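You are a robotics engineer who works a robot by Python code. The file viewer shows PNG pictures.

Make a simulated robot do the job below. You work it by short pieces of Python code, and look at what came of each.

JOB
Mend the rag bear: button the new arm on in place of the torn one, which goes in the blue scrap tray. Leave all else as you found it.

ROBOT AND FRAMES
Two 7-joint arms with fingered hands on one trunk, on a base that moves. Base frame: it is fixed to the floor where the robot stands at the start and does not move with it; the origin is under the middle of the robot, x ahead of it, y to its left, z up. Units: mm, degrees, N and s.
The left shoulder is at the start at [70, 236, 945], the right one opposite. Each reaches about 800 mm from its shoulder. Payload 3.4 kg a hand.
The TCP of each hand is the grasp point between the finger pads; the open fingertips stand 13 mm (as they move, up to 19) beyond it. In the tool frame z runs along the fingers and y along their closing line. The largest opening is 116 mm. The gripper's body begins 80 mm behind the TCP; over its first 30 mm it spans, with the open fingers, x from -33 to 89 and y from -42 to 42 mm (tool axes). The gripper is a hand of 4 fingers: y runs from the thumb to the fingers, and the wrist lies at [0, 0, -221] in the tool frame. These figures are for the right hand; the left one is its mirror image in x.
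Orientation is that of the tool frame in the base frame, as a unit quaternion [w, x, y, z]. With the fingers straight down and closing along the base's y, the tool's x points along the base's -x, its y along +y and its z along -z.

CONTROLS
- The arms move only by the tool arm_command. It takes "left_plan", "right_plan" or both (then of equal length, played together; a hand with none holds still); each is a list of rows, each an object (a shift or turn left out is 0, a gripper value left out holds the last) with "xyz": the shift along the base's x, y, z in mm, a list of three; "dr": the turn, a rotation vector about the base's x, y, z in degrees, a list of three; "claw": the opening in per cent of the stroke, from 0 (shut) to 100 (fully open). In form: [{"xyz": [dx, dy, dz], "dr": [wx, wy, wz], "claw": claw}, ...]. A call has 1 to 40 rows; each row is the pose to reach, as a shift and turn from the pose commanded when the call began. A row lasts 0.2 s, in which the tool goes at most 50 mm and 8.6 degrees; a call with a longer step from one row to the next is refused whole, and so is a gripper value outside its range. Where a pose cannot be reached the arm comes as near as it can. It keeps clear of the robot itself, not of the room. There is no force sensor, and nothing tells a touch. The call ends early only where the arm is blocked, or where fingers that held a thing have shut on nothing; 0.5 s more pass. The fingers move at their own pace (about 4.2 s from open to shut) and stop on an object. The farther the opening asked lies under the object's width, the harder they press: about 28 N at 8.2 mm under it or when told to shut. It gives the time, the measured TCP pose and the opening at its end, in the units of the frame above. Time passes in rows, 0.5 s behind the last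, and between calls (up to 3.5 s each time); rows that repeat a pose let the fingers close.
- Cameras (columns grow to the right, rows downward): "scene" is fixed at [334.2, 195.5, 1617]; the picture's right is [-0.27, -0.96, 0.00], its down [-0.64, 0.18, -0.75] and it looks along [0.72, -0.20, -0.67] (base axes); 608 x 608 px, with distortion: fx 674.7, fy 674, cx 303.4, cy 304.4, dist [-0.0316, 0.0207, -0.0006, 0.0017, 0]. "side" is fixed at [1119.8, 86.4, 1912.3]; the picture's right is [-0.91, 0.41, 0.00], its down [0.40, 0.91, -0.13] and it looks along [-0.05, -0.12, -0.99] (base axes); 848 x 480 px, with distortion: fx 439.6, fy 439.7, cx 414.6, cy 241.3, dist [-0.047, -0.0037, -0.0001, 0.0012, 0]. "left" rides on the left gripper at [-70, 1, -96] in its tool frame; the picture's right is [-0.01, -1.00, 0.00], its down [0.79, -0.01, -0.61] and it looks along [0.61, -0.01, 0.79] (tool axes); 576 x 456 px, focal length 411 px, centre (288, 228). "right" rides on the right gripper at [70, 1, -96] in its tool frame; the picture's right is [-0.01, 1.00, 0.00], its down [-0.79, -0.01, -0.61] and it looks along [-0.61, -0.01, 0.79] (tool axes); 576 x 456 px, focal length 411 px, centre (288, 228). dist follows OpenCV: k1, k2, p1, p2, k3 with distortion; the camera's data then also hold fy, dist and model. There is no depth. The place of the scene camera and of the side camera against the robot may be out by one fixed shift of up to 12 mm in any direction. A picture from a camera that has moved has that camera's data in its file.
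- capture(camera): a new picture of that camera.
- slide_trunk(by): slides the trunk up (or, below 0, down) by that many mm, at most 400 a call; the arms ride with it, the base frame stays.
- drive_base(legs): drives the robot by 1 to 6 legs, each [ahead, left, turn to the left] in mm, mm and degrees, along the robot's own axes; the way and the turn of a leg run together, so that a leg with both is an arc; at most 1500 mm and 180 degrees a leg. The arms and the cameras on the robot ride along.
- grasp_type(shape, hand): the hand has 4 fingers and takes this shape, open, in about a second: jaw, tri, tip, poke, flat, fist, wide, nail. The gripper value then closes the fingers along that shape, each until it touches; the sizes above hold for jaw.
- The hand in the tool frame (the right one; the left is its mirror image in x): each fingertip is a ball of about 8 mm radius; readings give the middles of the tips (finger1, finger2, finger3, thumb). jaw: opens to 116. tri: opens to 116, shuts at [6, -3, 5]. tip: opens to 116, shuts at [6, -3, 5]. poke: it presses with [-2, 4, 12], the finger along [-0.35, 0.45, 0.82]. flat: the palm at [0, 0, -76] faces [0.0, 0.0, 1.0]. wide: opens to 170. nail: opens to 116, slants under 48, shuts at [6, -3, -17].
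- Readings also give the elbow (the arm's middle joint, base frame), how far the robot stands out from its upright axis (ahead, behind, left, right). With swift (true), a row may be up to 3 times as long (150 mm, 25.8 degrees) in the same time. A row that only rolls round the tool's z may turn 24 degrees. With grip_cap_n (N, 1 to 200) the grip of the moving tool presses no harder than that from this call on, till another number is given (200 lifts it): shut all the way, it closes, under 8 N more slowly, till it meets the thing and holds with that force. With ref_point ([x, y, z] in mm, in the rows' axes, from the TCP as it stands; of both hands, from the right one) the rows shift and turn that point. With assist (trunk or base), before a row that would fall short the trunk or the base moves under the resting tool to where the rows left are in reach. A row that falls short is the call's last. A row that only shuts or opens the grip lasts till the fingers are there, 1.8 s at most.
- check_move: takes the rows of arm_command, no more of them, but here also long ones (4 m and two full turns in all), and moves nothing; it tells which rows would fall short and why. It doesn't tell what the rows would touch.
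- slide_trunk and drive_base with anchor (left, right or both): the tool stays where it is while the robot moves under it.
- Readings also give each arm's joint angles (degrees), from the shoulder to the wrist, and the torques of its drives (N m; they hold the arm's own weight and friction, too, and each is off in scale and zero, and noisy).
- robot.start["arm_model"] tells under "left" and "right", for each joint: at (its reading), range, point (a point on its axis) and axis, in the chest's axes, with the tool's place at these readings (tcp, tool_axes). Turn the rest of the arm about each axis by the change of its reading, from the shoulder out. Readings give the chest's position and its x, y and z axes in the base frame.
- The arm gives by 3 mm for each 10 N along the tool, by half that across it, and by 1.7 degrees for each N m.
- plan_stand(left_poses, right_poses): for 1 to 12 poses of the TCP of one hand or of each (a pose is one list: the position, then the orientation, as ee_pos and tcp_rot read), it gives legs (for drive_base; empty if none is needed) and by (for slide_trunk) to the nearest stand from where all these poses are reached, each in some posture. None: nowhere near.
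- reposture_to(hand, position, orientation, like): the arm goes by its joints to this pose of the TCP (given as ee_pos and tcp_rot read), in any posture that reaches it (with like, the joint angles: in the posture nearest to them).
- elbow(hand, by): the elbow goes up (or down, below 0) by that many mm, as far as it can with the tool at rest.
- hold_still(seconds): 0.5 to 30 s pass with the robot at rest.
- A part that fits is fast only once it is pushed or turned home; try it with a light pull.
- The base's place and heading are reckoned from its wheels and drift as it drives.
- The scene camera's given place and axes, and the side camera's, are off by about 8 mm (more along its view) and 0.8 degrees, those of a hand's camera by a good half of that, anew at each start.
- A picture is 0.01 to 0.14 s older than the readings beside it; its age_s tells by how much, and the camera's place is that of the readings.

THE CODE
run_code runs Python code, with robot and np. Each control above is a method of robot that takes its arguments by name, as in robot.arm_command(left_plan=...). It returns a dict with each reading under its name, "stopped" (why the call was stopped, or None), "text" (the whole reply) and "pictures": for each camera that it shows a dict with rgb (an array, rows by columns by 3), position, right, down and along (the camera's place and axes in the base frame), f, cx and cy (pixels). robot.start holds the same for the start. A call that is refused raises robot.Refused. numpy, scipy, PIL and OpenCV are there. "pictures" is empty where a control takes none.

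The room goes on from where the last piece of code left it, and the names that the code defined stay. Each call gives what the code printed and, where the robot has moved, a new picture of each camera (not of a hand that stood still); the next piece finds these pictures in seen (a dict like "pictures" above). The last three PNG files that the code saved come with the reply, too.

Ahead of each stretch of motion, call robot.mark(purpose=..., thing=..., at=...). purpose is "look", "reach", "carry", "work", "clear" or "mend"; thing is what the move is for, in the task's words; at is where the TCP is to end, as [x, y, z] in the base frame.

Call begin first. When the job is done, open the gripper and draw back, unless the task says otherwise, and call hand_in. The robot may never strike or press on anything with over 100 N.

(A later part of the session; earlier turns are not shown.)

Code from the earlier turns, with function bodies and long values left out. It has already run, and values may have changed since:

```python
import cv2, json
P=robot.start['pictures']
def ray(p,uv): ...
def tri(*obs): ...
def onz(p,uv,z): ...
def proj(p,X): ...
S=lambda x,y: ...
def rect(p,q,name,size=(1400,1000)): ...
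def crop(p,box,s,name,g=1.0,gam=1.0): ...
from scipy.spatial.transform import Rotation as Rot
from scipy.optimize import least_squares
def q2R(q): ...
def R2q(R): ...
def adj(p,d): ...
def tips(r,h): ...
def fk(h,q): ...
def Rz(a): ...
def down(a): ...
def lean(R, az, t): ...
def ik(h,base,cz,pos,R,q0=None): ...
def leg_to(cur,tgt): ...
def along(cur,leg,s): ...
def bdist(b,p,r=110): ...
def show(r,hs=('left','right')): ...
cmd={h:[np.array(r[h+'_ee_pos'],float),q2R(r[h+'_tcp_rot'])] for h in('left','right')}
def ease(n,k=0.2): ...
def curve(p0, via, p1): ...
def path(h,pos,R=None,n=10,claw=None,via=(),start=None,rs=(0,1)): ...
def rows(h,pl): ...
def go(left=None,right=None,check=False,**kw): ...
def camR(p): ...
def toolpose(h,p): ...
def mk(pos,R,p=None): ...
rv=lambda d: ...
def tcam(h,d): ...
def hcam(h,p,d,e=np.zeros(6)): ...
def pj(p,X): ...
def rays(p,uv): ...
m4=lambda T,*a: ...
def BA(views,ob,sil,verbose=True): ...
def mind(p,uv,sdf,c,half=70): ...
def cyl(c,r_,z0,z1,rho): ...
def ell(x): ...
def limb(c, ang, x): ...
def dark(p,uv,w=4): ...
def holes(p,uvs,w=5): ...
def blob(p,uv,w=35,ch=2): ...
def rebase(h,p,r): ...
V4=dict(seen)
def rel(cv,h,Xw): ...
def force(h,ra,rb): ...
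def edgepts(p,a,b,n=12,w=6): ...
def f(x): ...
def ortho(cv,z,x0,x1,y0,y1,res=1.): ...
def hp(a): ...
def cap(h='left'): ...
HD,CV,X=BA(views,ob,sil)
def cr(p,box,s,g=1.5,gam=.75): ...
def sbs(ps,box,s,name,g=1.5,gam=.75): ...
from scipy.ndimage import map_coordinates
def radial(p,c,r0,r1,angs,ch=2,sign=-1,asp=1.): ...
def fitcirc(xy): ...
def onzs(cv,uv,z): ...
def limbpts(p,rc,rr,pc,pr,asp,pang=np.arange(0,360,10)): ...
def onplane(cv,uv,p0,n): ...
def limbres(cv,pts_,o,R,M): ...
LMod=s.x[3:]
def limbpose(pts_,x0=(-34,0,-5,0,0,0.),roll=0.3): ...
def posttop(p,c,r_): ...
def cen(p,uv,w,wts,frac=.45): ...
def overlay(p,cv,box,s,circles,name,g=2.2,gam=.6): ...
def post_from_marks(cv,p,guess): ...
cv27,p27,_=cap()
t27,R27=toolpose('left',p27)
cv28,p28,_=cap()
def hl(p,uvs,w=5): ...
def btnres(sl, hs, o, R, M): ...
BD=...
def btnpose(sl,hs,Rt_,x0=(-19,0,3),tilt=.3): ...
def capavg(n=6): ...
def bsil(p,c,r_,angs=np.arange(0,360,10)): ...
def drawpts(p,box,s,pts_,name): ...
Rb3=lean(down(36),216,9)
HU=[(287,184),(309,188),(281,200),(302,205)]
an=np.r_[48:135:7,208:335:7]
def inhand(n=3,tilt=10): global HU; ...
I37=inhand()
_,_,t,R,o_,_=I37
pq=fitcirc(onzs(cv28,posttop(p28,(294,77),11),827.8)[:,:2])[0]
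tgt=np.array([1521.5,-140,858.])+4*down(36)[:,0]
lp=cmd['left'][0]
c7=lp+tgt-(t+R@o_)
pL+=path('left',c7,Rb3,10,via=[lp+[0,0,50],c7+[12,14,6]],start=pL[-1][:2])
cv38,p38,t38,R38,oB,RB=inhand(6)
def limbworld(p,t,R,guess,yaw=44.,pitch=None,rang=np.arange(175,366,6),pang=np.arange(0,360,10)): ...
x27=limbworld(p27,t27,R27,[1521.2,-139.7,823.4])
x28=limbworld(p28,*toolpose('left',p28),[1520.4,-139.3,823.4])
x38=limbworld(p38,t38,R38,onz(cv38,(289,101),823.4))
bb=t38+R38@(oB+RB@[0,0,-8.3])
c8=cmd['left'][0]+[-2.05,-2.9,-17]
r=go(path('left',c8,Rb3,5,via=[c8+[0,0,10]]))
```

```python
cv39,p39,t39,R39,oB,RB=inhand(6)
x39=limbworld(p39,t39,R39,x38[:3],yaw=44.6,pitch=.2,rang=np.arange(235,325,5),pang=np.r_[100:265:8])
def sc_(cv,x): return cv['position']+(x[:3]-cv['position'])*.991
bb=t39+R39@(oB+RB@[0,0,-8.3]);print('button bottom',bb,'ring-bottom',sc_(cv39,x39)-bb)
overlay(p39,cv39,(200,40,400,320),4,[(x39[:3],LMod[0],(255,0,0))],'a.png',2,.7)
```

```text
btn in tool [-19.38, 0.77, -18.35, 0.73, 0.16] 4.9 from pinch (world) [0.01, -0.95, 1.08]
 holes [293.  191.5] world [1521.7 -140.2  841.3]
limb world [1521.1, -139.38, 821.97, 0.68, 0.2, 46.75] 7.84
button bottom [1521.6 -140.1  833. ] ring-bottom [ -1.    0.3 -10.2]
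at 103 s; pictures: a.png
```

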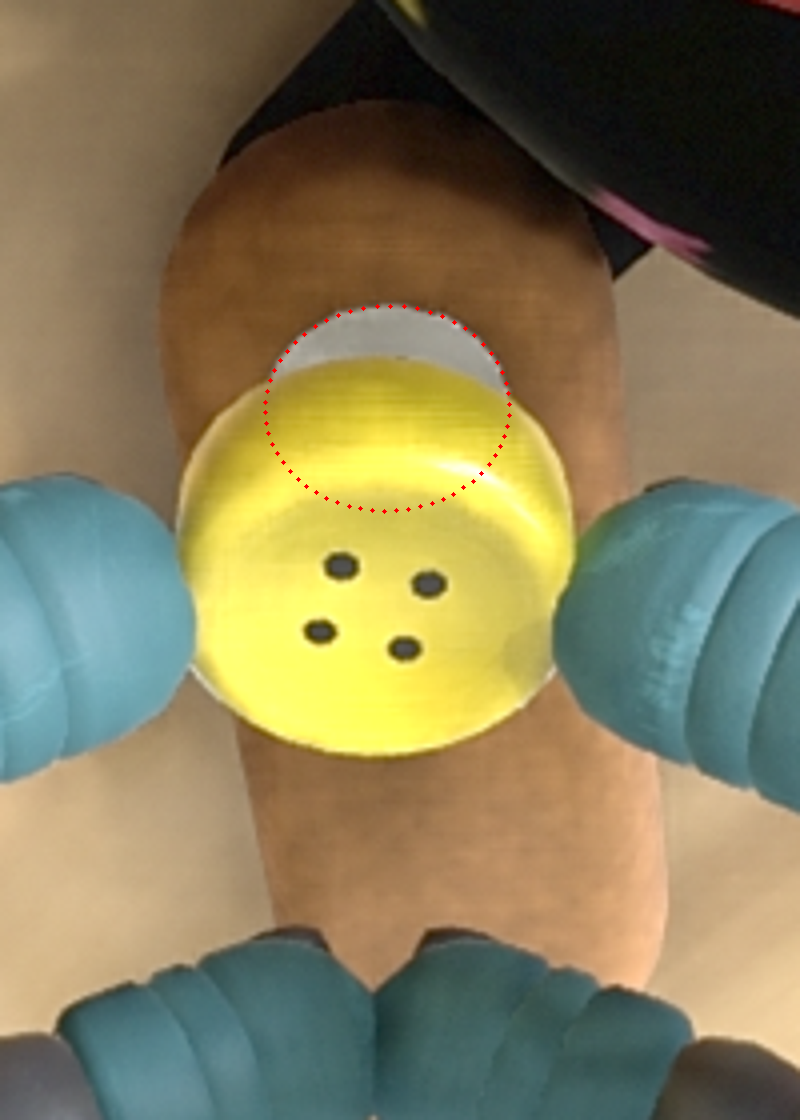

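```python
oB=np.array([-19.18,.77,-18.04]);RB=rv([.5,.25,0])@R38.T
ring38=sc_(cv38,x38)
def lum(p): return cv2.GaussianBlur(np.asarray(p['rgb'],np.float32),(0,0),.8)+2
def edge_on(p,cv,P0,P1,fn):
    im=fn(lum(p));out=[]
    for u0,u1 in zip(pj(cv,P0),pj(cv,P1)):
        s_=np.linspace(0,1,160);L_=u0+s_[:,None]*(u1-u0);g=-np.gradient(map_coordinates(im,[L_[:,1],L_[:,0]],order=3));k=g.argmax()
        w=np.clip(g-.5*g[k],0,None)*(np.abs(s_-s_[k])*np.linalg.norm(u1-u0)<2.5);out.append(w@L_/w.sum())
    return np.array(out)
Rw=down(44.6);aa=np.radians(np.arange(225,320,5));e=np.c_[np.sin(aa),-np.cos(aa),0*aa]@Rw.T;rr_=LMod[0]*.991
def ringfit(p,cv,z,c):
    c=np.r_[c[:2],z];uv=edge_on(p,cv,c+e*(rr_-1.3),c+e*(rr_+2),lambda a:a[...,2]);xy=onzs(cv,uv,z)[:,:2]
    s=least_squares(lambda x:np.hypot(*(xy-x).T)-rr_,c[:2],loss='soft_l1',f_scale=.05);return np.r_[s.x,z]
def width(p,cv,c):
    out=[]
    for sg in(1,-1):
        xs=np.r_[-2:3.1:1.] if sg==1 else np.r_[-2:3.1:1.]
        P0=c+np.c_[xs,sg*13+0*xs,9+0*xs]@Rw.T;P1=c+np.c_[xs,sg*18.5+0*xs,9+0*xs]@Rw.T
        uv=edge_on(p,cv,P0,P1,lambda a:np.log(a[...,0]/a[...,1]));out.append(np.median(((onzs(cv,uv,c[2]-9)-c)@Rw)[:,1]))
    return out,out[0]-out[1]
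c38=ringfit(p38,cv38,ring38[2],ring38);print('38',c38,ring38,width(p38,cv38,c38))
fe38=onzs(cv38,edgepts(p38,(175,388),(365,429)),ring38[2]-22.2);nrm=Rz(5.0)[:,0];print('table edge',((fe38-c38)@nrm).mean())
bb=t39+R39@(oB+RB@[0,0,-8.3])
for dz in(-8.5,-9.2,-10):
    c=ringfit(p39,cv39,bb[2]+dz,x39[:3]-[.8,.6,0]);fe=onzs(cv39,edgepts(p39,(150,408),(370,450)),c[2]-22.2);print(dz,np.round(c-bb,2).tolist(),width(p39,cv39,c),((fe-c)@nrm).mean())
print(np.degrees(Rot.from_matrix(R39@R38.T).as_rotvec()).round(2).tolist())
```

```text
38 [1520.8 -138.6  822.9] [1520.9 -138.6  822.9] ([np.float64(15.986821711978475), np.float64(-15.847471337891509)], np.float64(31.834293049869984))
table edge 263.45285895657344
-8.5 [-1.87, -0.32, -8.5] ([np.float64(15.745694892899824), np.float64(-15.47732417189198)], np.float64(31.223019064791803)) 259.15122110762576
-9.2 [-1.55, -0.06, -9.2] ([np.float64(15.860160674749993), np.float64(-15.581717414198604)], np.float64(31.4418780889486)) 260.7674678654152
-10 [-1.15, 0.22, -10.0] ([np.float64(15.96643736417328), np.float64(-15.726415324062058)], np.float64(31.69285268823534)) 262.59020921266125
[-0.09, 0.17, 0.04]
at 103 s; pictures: none, as the robot has not moved
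```

```python
c9=cmd['left'][0]+[-1.15,.2,-2.2]
robot.mark(purpose='work',thing='yellow button: press it onto the post',at=(c9-[0,0,8]).round(1).tolist())
r=go([(c9,Rb3,None)]*2);r40=r
cv40,p40=capavg(6);t40,R40=toolpose('left',p40);bb=t40+R40@(oB+RB@[0,0,-8.3]);print(hl(p40,HU,6).mean(0),t40-t39)
aa=np.radians(np.arange(245,295,4));e=np.c_[np.sin(aa),-np.cos(aa),0*aa]@Rw.T
for dz in(-7,-8.5,-7.8):
    c=ringfit(p40,cv40,bb[2]+dz,bb);print(dz,np.round(c-bb,2).tolist(),width(p40,cv40,c))
overlay(p40,cv40,(220,50,380,240),5,[(c,rr_,(255,0,0))],'a.png',2,.7)
off=(c-bb)*[1,1,0]
if np.linalg.norm(off)<.8:
    c10=c9+off*.8
    r=go([(c10-[0,0,z],Rb3,None) for z in(.8,2,3.5,5,6)]);r41=r;print(force('left',r40,r));I41=inhand()
```

```text
t 103.1 stopped None base [972.1, 381.7, -93.8] chest [971.8, 377.5, 1057.0]
left [1539.4, -128.9, 824.8] [-0.023, 0.948, 0.308, 0.074] w 13.2 
  q [99.4, 67.3, -107.4, 55.8, -90.0, 88.6, -152.3] 
  tau [9.13, -2.2, 3.42, -1.31, -0.03, -0.04, 0.12] 
  tips [[-18.9, 19.1, -17.7], [19.2, 7.0, -18.0], [18.8, -6.3, -17.4], [-18.8, -18.6, -18.7]]
left err [ 1.9 -1.8  0.6] [-0.16, 0.02, -0.01]
right err [1.3 0.6 0.4] [-0.13, 0.09, -0.0]
[293.  191.5] [-0.9  0.3 -0.8]
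-7 [-1.12, -0.09, -7.0] ([np.float64(15.697027260164695), np.float64(-15.668578184612832)], np.float64(31.36560544477753))
-8.5 [-0.36, 0.46, -8.5] ([np.float64(15.916743491142663), np.float64(-15.931467365722531)], np.float64(31.848210856865194))
-7.8 [-0.71, 0.2, -7.8] ([np.float64(15.812086218249679), np.float64(-15.811522074146588)], np.float64(31.623608292396266))
t 104.4 stopped None base [972.1, 381.7, -93.8] chest [971.9, 377.5, 1057.0]
left [1538.5, -128.1, 819.6] [-0.023, 0.948, 0.308, 0.074] w 13.2 
  q [98.6, 67.4, -107.5, 56.2, -89.8, 87.8, -151.9] 
  tau [9.42, -1.65, 3.15, -1.15, 0.05, -0.04, 0.19] 
  tips [[-18.9, 19.1, -17.7], [19.2, 7.0, -18.0], [18.8, -6.3, -17.4], [-18.8, -18.6, -18.7]]
left err [ 1.6 -1.2  1.4] [-0.16, 0.02, -0.01]
right err [1.3 0.6 0.4] [-0.13, 0.09, -0.0]
[ 0.1 -0.2  0.5]
btn in tool [-19.11, 0.79, -18.21, 0.37, 1.33] 0.27 from pinch (world) [0.25, -0.79, 0.99]
 holes [292.9 192.1] world [1519.3 -141.3  832.6]
at 104 s; pictures: scene, left, side, a.png
```

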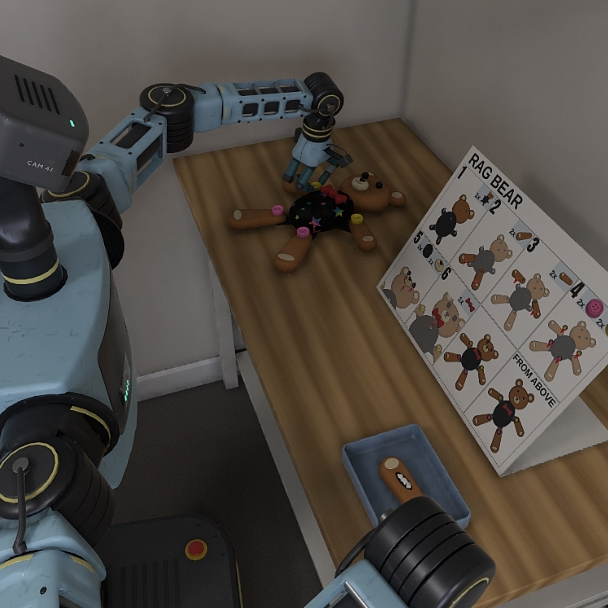

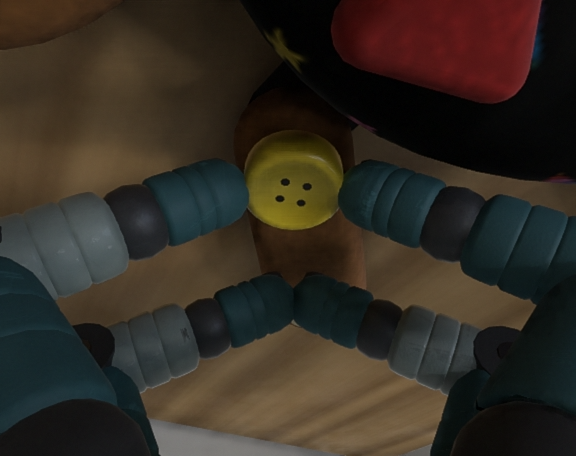

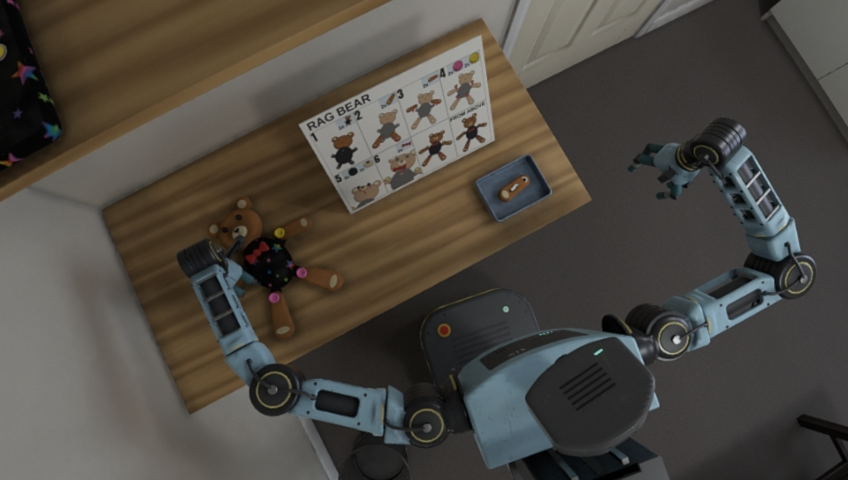

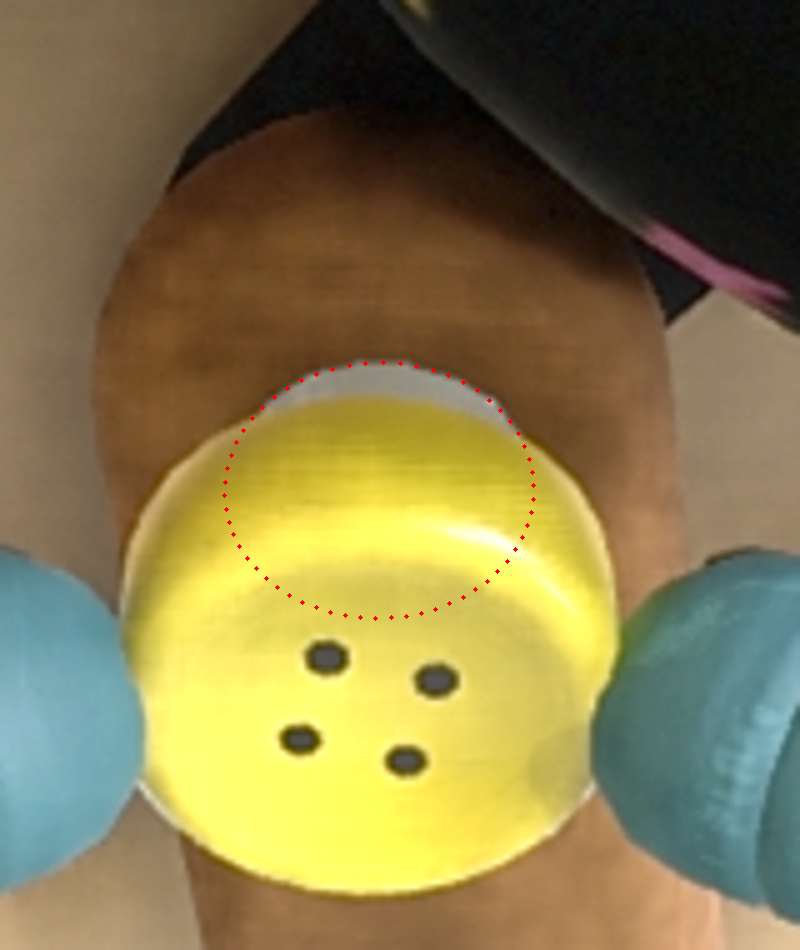

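```python
c11=cmd['left'][0].copy()
r=go([(c11-[0,0,z],Rb3,None) for z in(1.5,3,4.5,6)]);r42=r;print(force('left',r40,r));I42=inhand()
sbs([I41[1],I42[1]],(200,50,400,340),4,'a.png',2,.7)
```

```text
t 105.8 stopped None base [972.1, 381.7, -93.8] chest [971.4, 378.0, 1057.0]
left [1537.4, -128.1, 813.5] [-0.024, 0.948, 0.309, 0.071] w 13.9 
  q [97.6, 67.0, -107.4, 55.2, -89.3, 87.2, -152.3] 
  tau [7.45, -1.58, 2.06, -0.74, 0.29, 0.19, 0.1] 
  tips [[-18.7, 17.8, -19.0], [18.6, 6.2, -18.7], [18.8, -6.3, -17.4], [-19.4, -17.2, -18.0]]
left err [ 0.5 -1.2  1.3] [-0.16, 0.38, 0.11]
right err [0.4 1.1 0.5] [-0.13, 0.09, -0.0]
[ 0.9 -1.3  4.5]
btn in tool [-22.57, -0.69, -22.13, 2.07, -7.54] 6.76 from pinch (world) [-3.85, -1.97, 4.34]
 holes [300.1 188.7] world [1516.  -142.2  833.1]
at 106 s; pictures: scene, left, side, a.png
```

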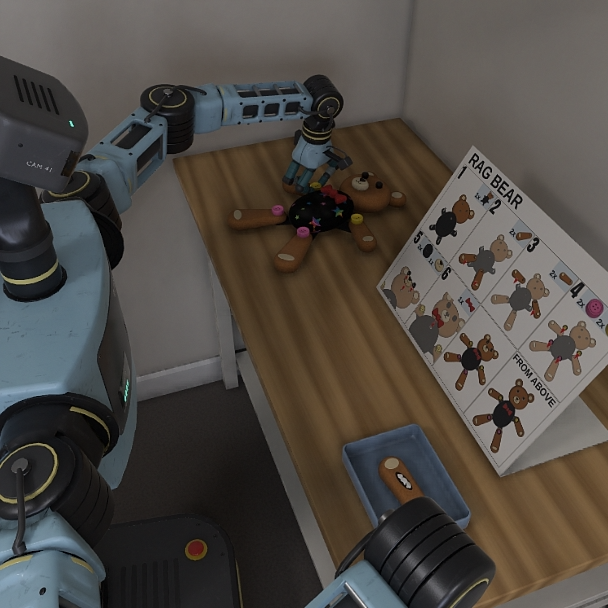

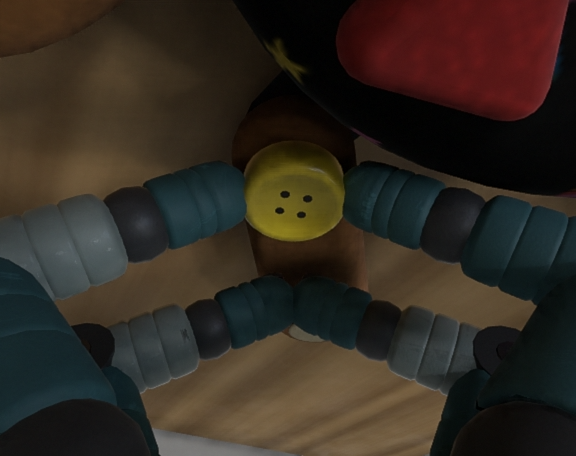

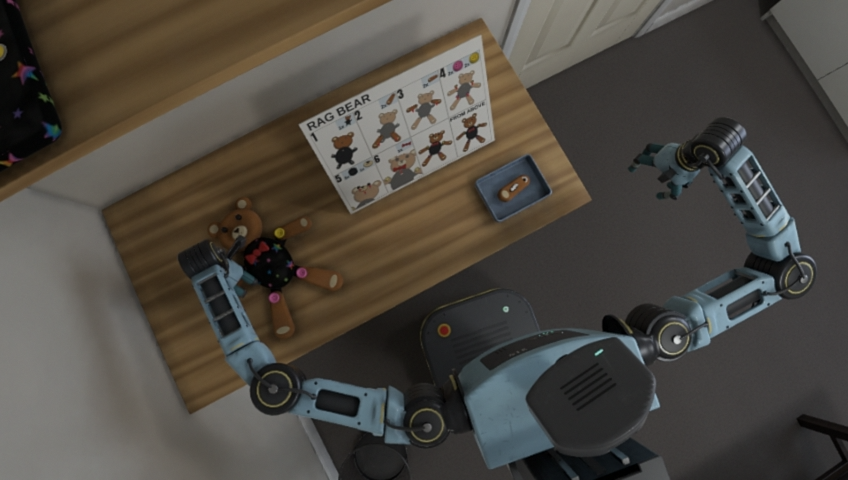

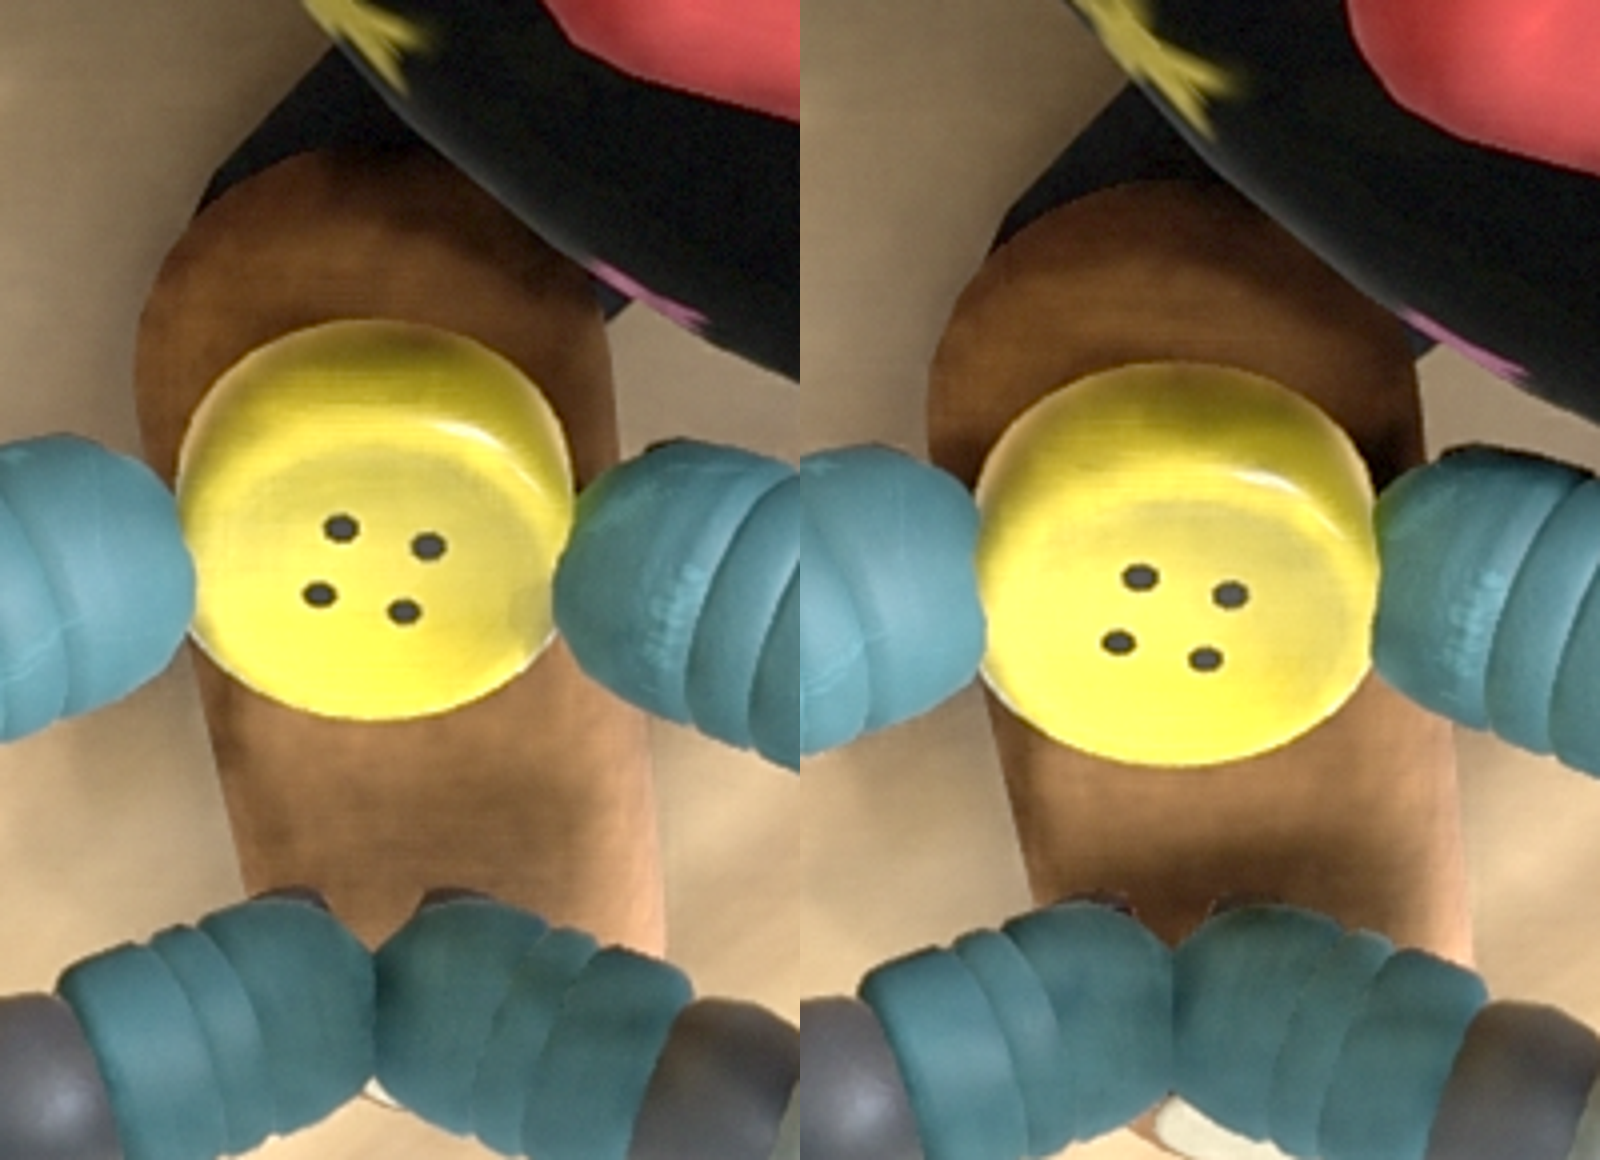

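```python
HU=[(285,194),(307,198),(279,210),(301,214)];I42=inhand(6)
def seat(p,t,R,ob_,yaw,angs=np.arange(95,185,6)):
    # fit the height of the arm's round end under the button, both on one axis
    cv=hcam('left',p,HD['left']);b=t+R@ob_;Rw_=down(yaw);a=np.radians(angs);e_=np.c_[np.cos(a),np.sin(a),0*a]@Rw_.T;c=b-[0,0,19]
    uv=edge_on(p,cv,c+e_*13.5,c+e_*20.5,lambda a:np.log((a[...,0]+6)/(a[...,1]+6)))
    rr=np.linalg.norm((onzs(cv,uv,c[2])-c)[:,:2],axis=1);print(np.round(rr,1).tolist());return rr
t4,R4=toolpose('left',V4['left']);o4_,_=btnpose(*BD['4'])
s4=seat(V4['left'],t4,R4,o4_,42.3-6+0)
s41=seat(I41[1],I41[2],I41[3],I41[4],42.3);s42=seat(I42[1],I42[2],I42[3],I42[4],42.3)
print('higher by',np.median((s41-s4)[-6:])/.5,np.median((s42-s4)[-6:])/.5)
```

```text
btn in tool [-18.38, 0.79, -22.11, 0.46, 0.14] 0.31 from pinch (world) [0.37, -0.71, 4.95]
 holes [293.  204.2] world [1520.2 -140.9  833.7]
btn in tool [-17.86, 1.0, 1.46, 0.19, 0.04] 0.41 from pinch (world) [5.24, 1.93, -17.87]
[15.7, 15.7, 15.6, 15.6, 15.5, 15.6, 15.9, 15.9, 16.5, 16.6, 16.7, 16.6, 16.7, 13.9, 15.7]
[15.8, 15.7, 15.6, 15.6, 15.5, 15.6, 15.7, 15.8, 16.1, 16.2, 16.4, 16.5, 16.7, 16.7, 16.6]
[15.8, 15.7, 15.6, 15.6, 15.5, 15.5, 15.7, 15.7, 16.1, 16.2, 16.4, 16.6, 16.6, 16.8, 16.9]
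higher by 0.017358699669046018 -0.09316505630144434
at 106 s; pictures: none, as the robot has not moved
```

```python
PN=np.array([-19,0,-18.7]);pc=cmd['left'][0]+Rb3@PN;pl=[]
for tl,z in((11.5,.7),(14,1.5),(16,2.5),(17,4),(17,5.5),(17,7),(17,8)):
    Rk=lean(down(36),216,tl);pl.append((pc-[0,0,z]-Rk@PN,Rk,0))
Rb4=Rk
robot.mark(purpose='work',thing='yellow button: press it home',at=pl[-1][0].round(1).tolist())
r=go(pl,grip_cap_n=20);r43=r;print(force('left',r40,r))
```

```text
t 107.6 stopped None base [972.1, 381.7, -93.8] chest [970.3, 380.8, 1056.3]
left [1537.7, -126.2, 815.5] [-0.042, 0.941, 0.308, 0.131] w 13.5 
  q [97.4, 63.2, -109.3, 53.8, -93.5, 89.7, -149.7] 
  tau [1.73, -3.82, -0.1, 0.82, 1.74, -0.2, 0.22] 
  tips [[-18.7, 17.8, -19.0], [18.6, 5.5, -19.6], [18.2, -5.1, -18.4], [-18.6, -16.3, -20.2]]
left err [-0.8 -0.4  8.1] [-0.77, 0.9, 0.23]
right err [-0.5  0.7 -0.5] [-0.11, -0.02, -0.0]
[ 4.4 -0.9 17.8]
at 108 s; pictures: scene, left, side
```

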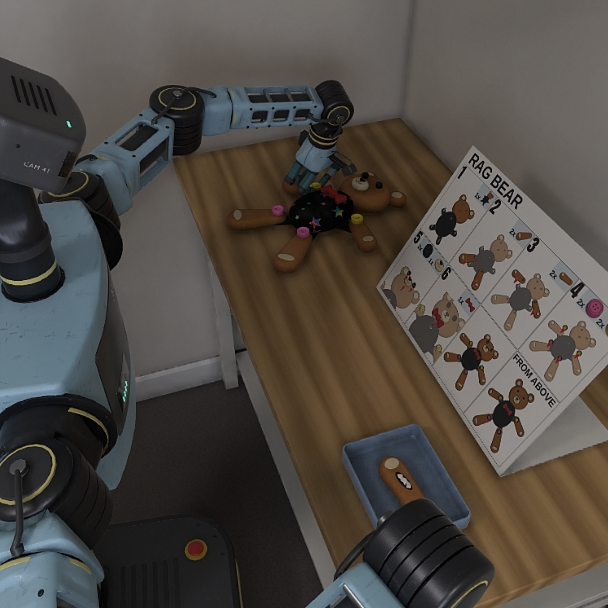

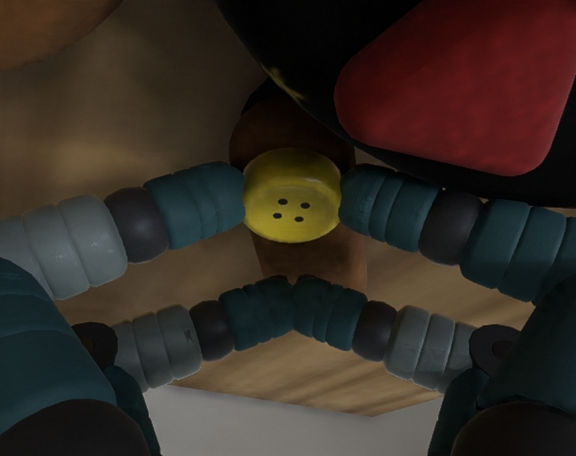

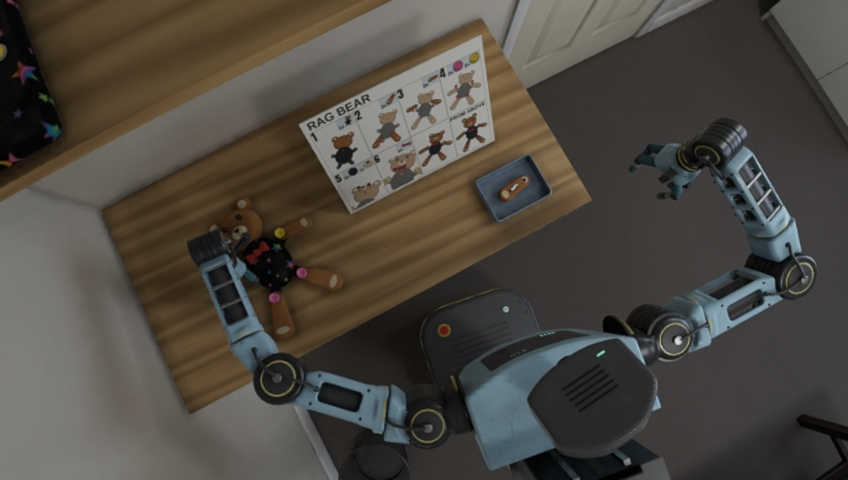

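```python
HU=[(283,202),(305,205),(277,215),(299,219)]
cv43,p43=capavg(4);t43,R43=toolpose('left',p43);o43,_=btnpose(bsil(p43,(292,195),49,an),hl(p43,HU,6),R43,(-19,0,-22),10);print(t43+R43@o43);s43=seat(p43,t43,R43,o43,42.3)
sc43=robot.capture(camera='scene')['pictures']['scene']
c12=cmd['left'][0].copy()
robot.mark(purpose='work',thing='yellow button: light pull to check it holds',at=(c12+[0,0,14]).round(1).tolist())
r=go([(c12+[0,0,z],Rb4,None) for z in(4,8,10.5,12.5,14)]);r44=r;print(force('left',r40,r))
cv44,p44=capavg(4);t44,R44=toolpose('left',p44);print(t44-t43)
sbs([p43,p44],(180,0,576,340),2,'a.png',2,.7)
sc44=robot.capture(camera='scene')['pictures']['scene'];sbs([sc43,sc44],(215,150,415,290),4,'b.png')
```

```text
btn in tool [-17.21, 1.29, -22.78, 0.18, 0.78] 0.81 from pinch (world) [0.91, -0.92, 5.86]
[1520.  -140.1  831.6]
[15.8, 15.6, 15.6, 15.5, 15.5, 15.6, 15.8, 15.9, 16.5, 16.7, 16.8, 17.0, 17.2, 17.5, 17.1]
t 109.1 stopped None base [972.0, 381.7, -93.8] chest [973.3, 376.5, 1055.8]
left [1539.0, -126.2, 821.4] [-0.048, 0.94, 0.308, 0.139] w 12.6 
  q [98.5, 63.5, -109.3, 55.0, -94.6, 91.2, -149.1] 
  tau [11.37, -1.71, 3.78, -1.84, -0.24, 0.15, 0.14] 
  tips [[-18.8, 18.1, -18.3], [19.3, 5.8, -19.9], [18.2, -5.1, -18.4], [-19.4, -17.0, -17.9]]
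left err [ 0.5 -0.4  0. ] [0.16, 0.23, 0.32]
right err [ 1.9 -0.7  0.8] [-0.13, 0.09, -0.0]
[-0.4 -0.5 -3.9]
[1.4 0.  4.7]
at 109 s; pictures: scene, left, side, a.png, b.png
```

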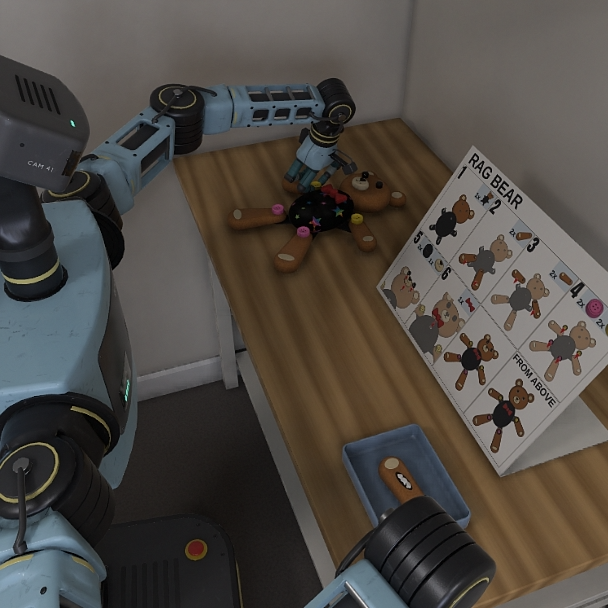

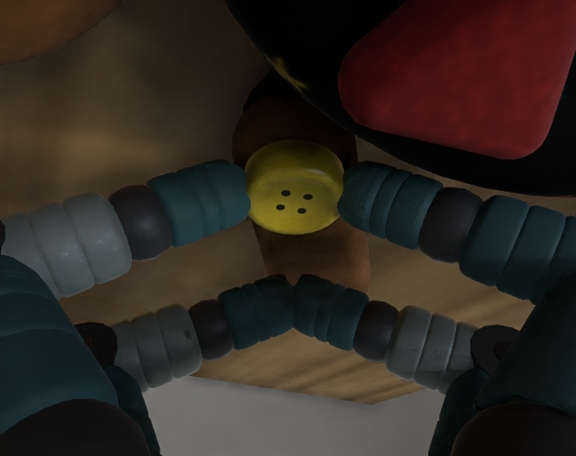

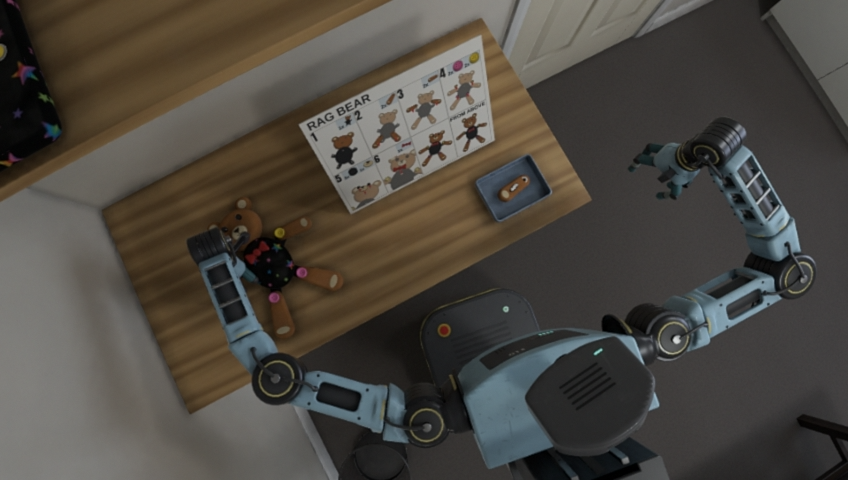

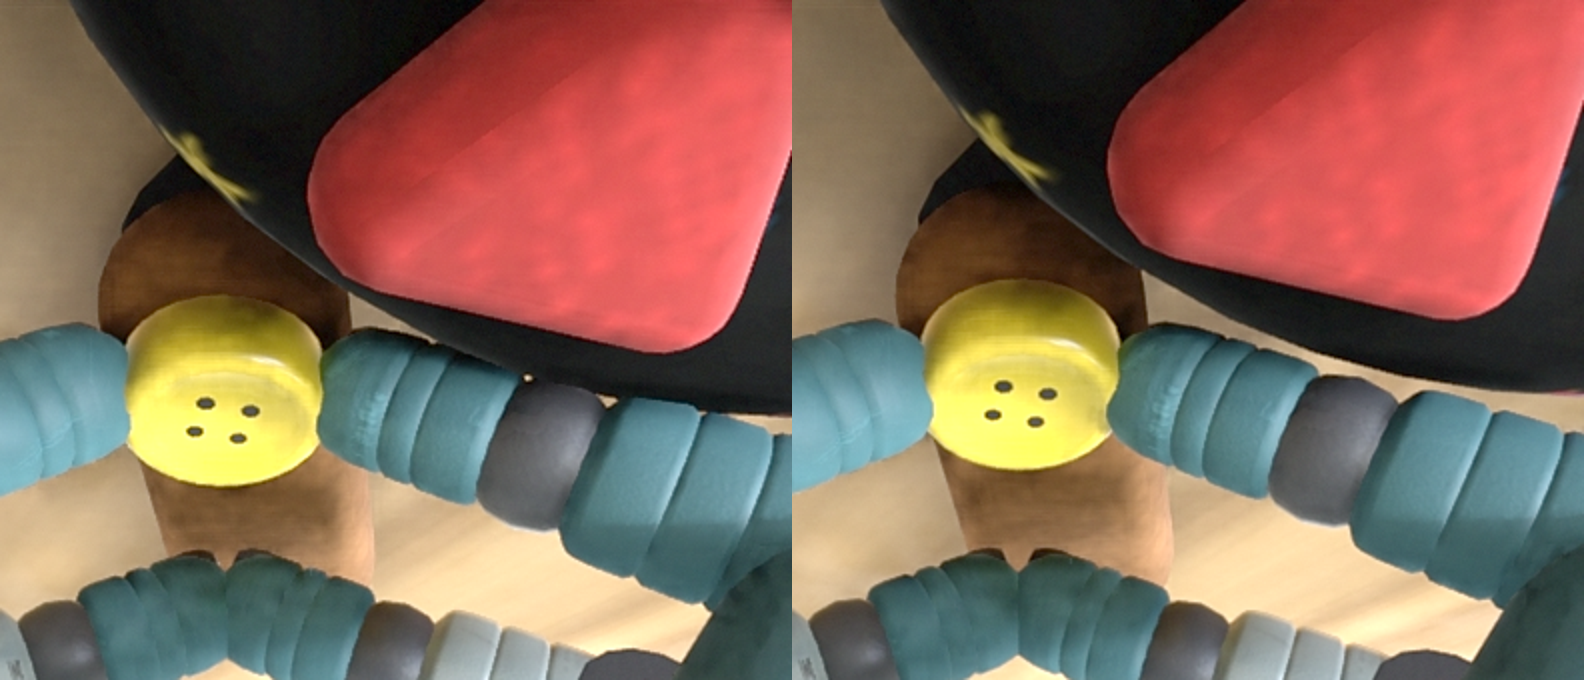

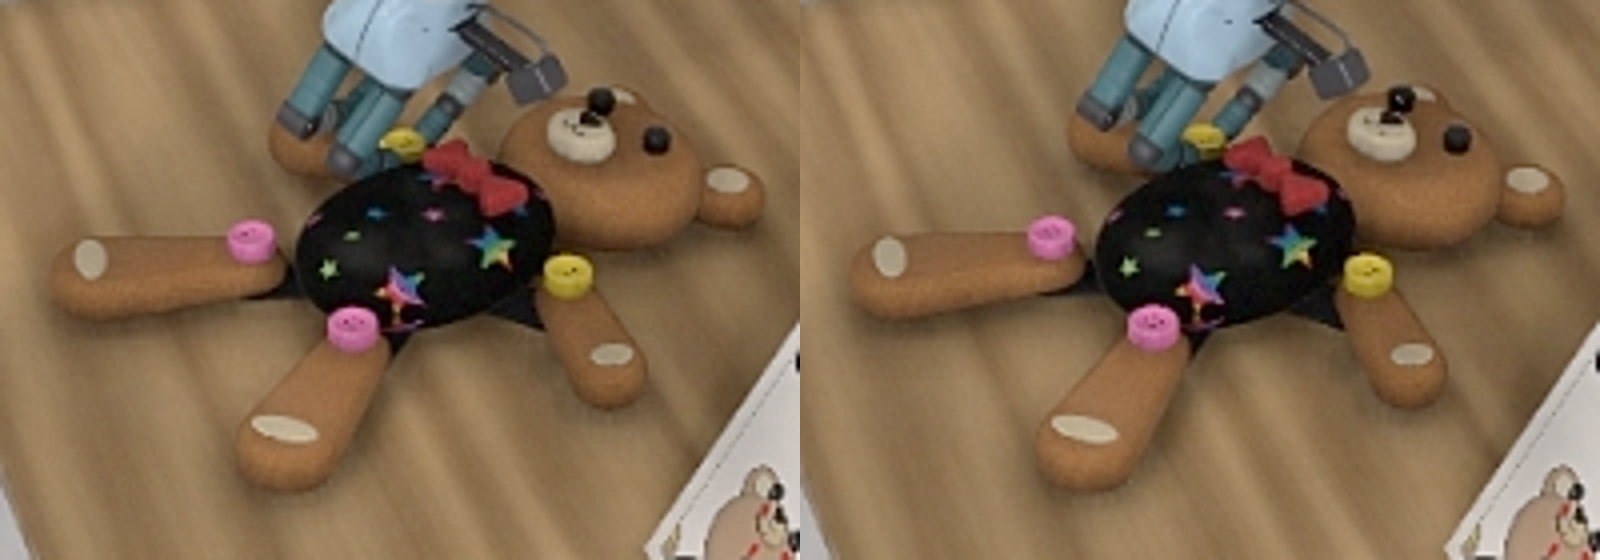

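```python
HU=[(286,193),(308,196),(280,207),(301,211)]
o44,_=btnpose(bsil(p44,(294,187),49,an),hl(p44,HU,6),R44,(-19,0,-20),10);print(t44+R44@o44);s44=seat(p44,t44,R44,o44,42.3)
hip=np.array(cen(sc44,(278,210),8,(1,-2,1)))-cen(sc43,(278,210),8,(1,-2,1));print('hip button moved px',hip.round(2).tolist(),'outline change',np.median((s44-s43)[8:13]))
if hip[1]<-.5 and abs(np.median((s44-s43)[8:13]))<.6:
    c13=cmd['left'][0]-[0,0,4]
    Te=np.array([1500,-20,965.])
    robot.mark(purpose='clear',thing='yellow button and mended bear',at=Te.tolist())
    r=go([(c13+[0,0,2],Rb4,None),(c13,Rb4,None),(c13,Rb4,29)],grip_cap_n=200);r45=r
    if r['left_grip_width']>29:
        pL=[(c13+[0,0,z],Rb4,None) for z in(6,18,36)]
        p2=path('left',Te,down(55),10,via=[c13+[0,0,110]],start=pL[-1][:2]);pL+=[(a,b,None if i<1 else 70) for i,(a,b,_) in enumerate(p2)]
        r=go(pL);r46=r
```

```text
btn in tool [-18.05, 0.65, -20.62, 0.3, 1.68] 0.61 from pinch (world) [0.32, -0.57, 3.55]
[1520.7 -139.8  833.7]
[15.7, 15.6, 15.4, 15.2, 15.2, 15.3, 15.3, 15.8, 15.9, 16.0, 16.2, 16.2, 16.2, 16.1, 15.1]
hip button moved px [-0.0, -1.0] outline change -0.6848509109314556
at 109 s; pictures: none, as the robot has not moved
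```

```python
c13=cmd['left'][0]-[0,0,4.5]
Te=np.array([1500,-20,965.])
robot.mark(purpose='clear',thing='yellow button and mended bear',at=Te.tolist())
r=go([(c13+[0,0,2],Rb4,None),(c13,Rb4,None),(c13,Rb4,29)]);r45=r
cv45,p45=capavg(4);t45,R45=toolpose('left',p45);crop(p45,(130,0,460,340),3,'a.png',2,.7)
if r['left_grip_width']>29:
    pL=[(c13+[0,0,z],Rb4,None) for z in(6,18,36)]
    p2=path('left',Te,down(55),10,via=[c13+[0,0,110]],start=pL[-1][:2]);pL+=[(a,b,None if i<2 else 70) for i,(a,b,_) in enumerate(p2)]
    r=go(pL,grip_cap_n=200);r46=r
```

```text
t 110.6 stopped None base [972.1, 381.7, -93.8] chest [973.4, 376.8, 1055.8]
left [1540.1, -126.8, 817.1] [-0.048, 0.94, 0.308, 0.138] w 35.7 
  q [97.9, 63.2, -109.3, 54.1, -94.3, 90.7, -149.5] 
  tau [9.92, -2.57, 2.83, -1.17, 0.27, 0.24, 0.11] 
  tips [[-19.3, 24.8, -17.5], [19.5, 23.6, -17.0], [19.1, -23.9, -16.9], [-19.2, -26.4, -16.0]]
left err [ 1.6 -1.   0.2] [0.13, 0.34, 0.33]
right err [ 2.  -0.7  0.7] [-0.13, 0.09, -0.0]
t 113.8 stopped None base [972.1, 381.7, -93.8] chest [972.7, 378.5, 1056.6]
left [1500.3, -20.4, 964.1] [0.001, 0.887, 0.462, -0.002] w 80.1 
  q [118.7, 91.9, -94.6, 89.5, -91.1, 113.8, -123.9] 
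  tau [5.38, -5.72, 4.54, -0.67, 0.1, 0.03, 0.15] 
  tips [[-19.7, 49.5, 4.8], [19.7, 48.4, 4.4], [19.0, -49.3, 3.6], [-18.9, -48.9, 4.1]]
left err [ 0.3 -0.4 -0.9] [-0.21, 0.15, 0.03]
right err [ 1.9 -0.7  0.5] [-0.13, 0.09, -0.0]
at 114 s; pictures: scene, left, side, a.png
```

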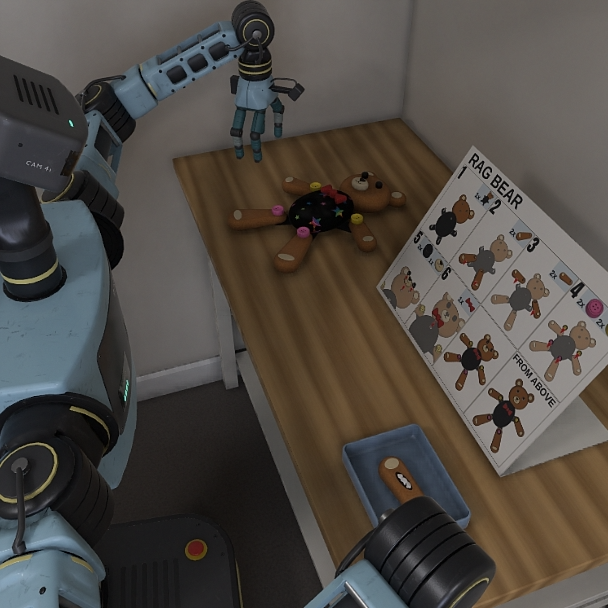

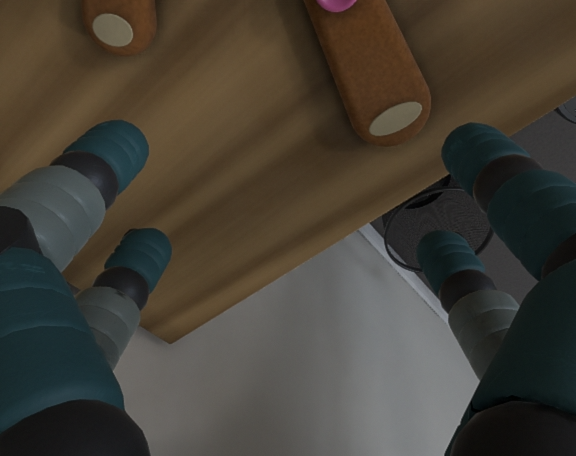

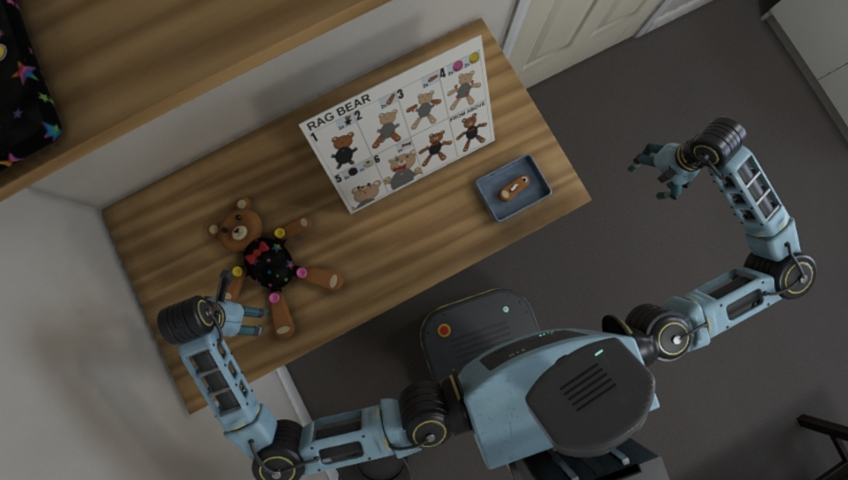

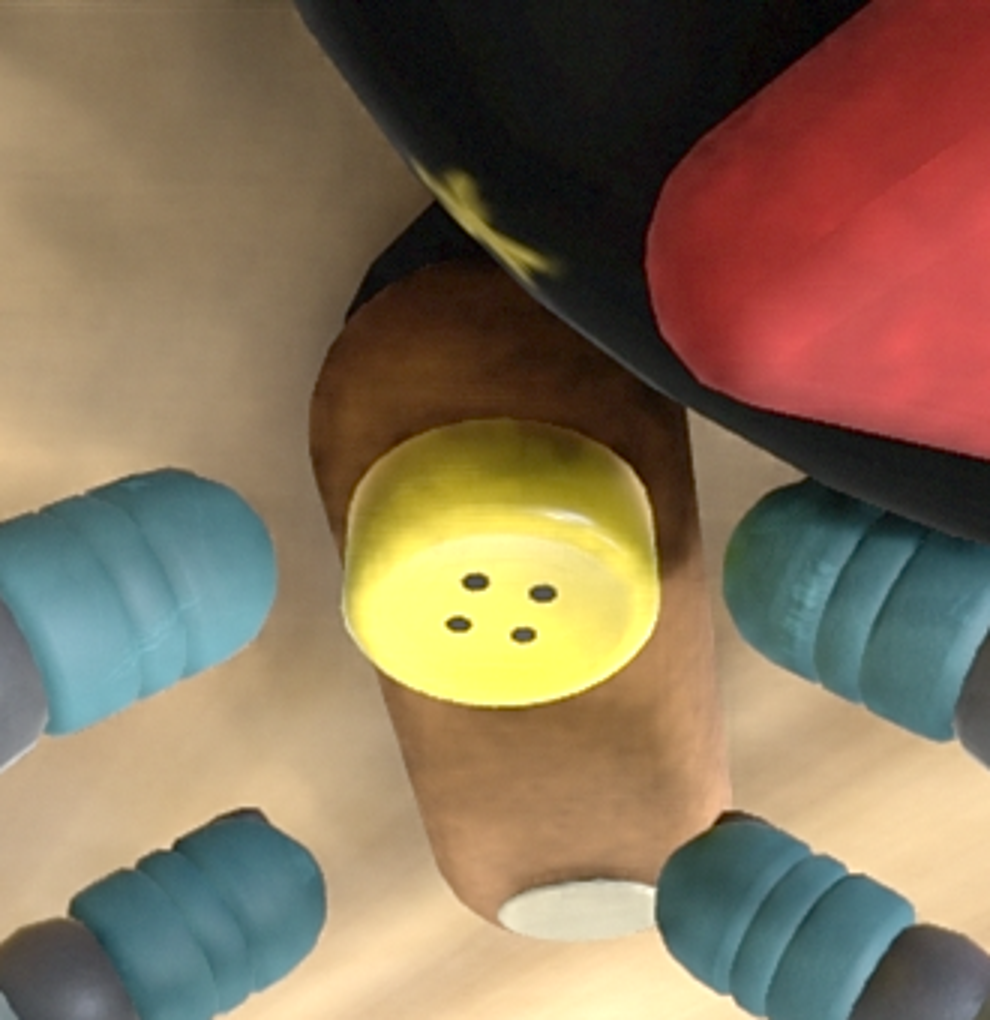

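```python
scF=robot.capture(camera='scene')['pictures']['scene'];sdF=robot.capture(camera='side')['pictures']['side']
sbs([P['scene'],scF],(215,150,415,290),4,'a.png');sbs([P['side'],sdF],(190,20,600,350),2,'b.png')
o45,_=btnpose(bsil(p45,(297,187),50),hl(p45,[(288,193),(310,197),(282,208),(304,211)],6),R45,(-19,0,-21),10);print(t45+R45@o45);seat(p45,t45,R45,o45,42.3)
for nm,uv,w in(('mended button',(314,187),(0,1,-1)),('other button',(357,219),(0,1,-1)),('hip far',(278,211),(1,-2,1)),('hip near',(304,233),(1,-2,1))):
    print(nm,(np.array(cen(scF,uv,8,w))-cen(P['scene'],uv,8,w)).round(2).tolist())
```

```text
btn in tool [-18.53, 0.04, -21.61, 0.56, 0.53] 0.63 from pinch (world) [-0.62, -0.54, 4.36]
[1521.  -140.5  832.1]
[15.9, 15.7, 15.7, 15.7, 15.7, 15.9, 16.1, 16.2, 16.9, 17.0, 17.3, 17.2, 17.4, 17.4, 15.7]
mended button [0.77, -0.87]
other button [-0.39, -0.52]
hip far [0.11, -0.96]
hip near [-0.78, -1.17]
at 114 s; pictures: a.png, b.png
```

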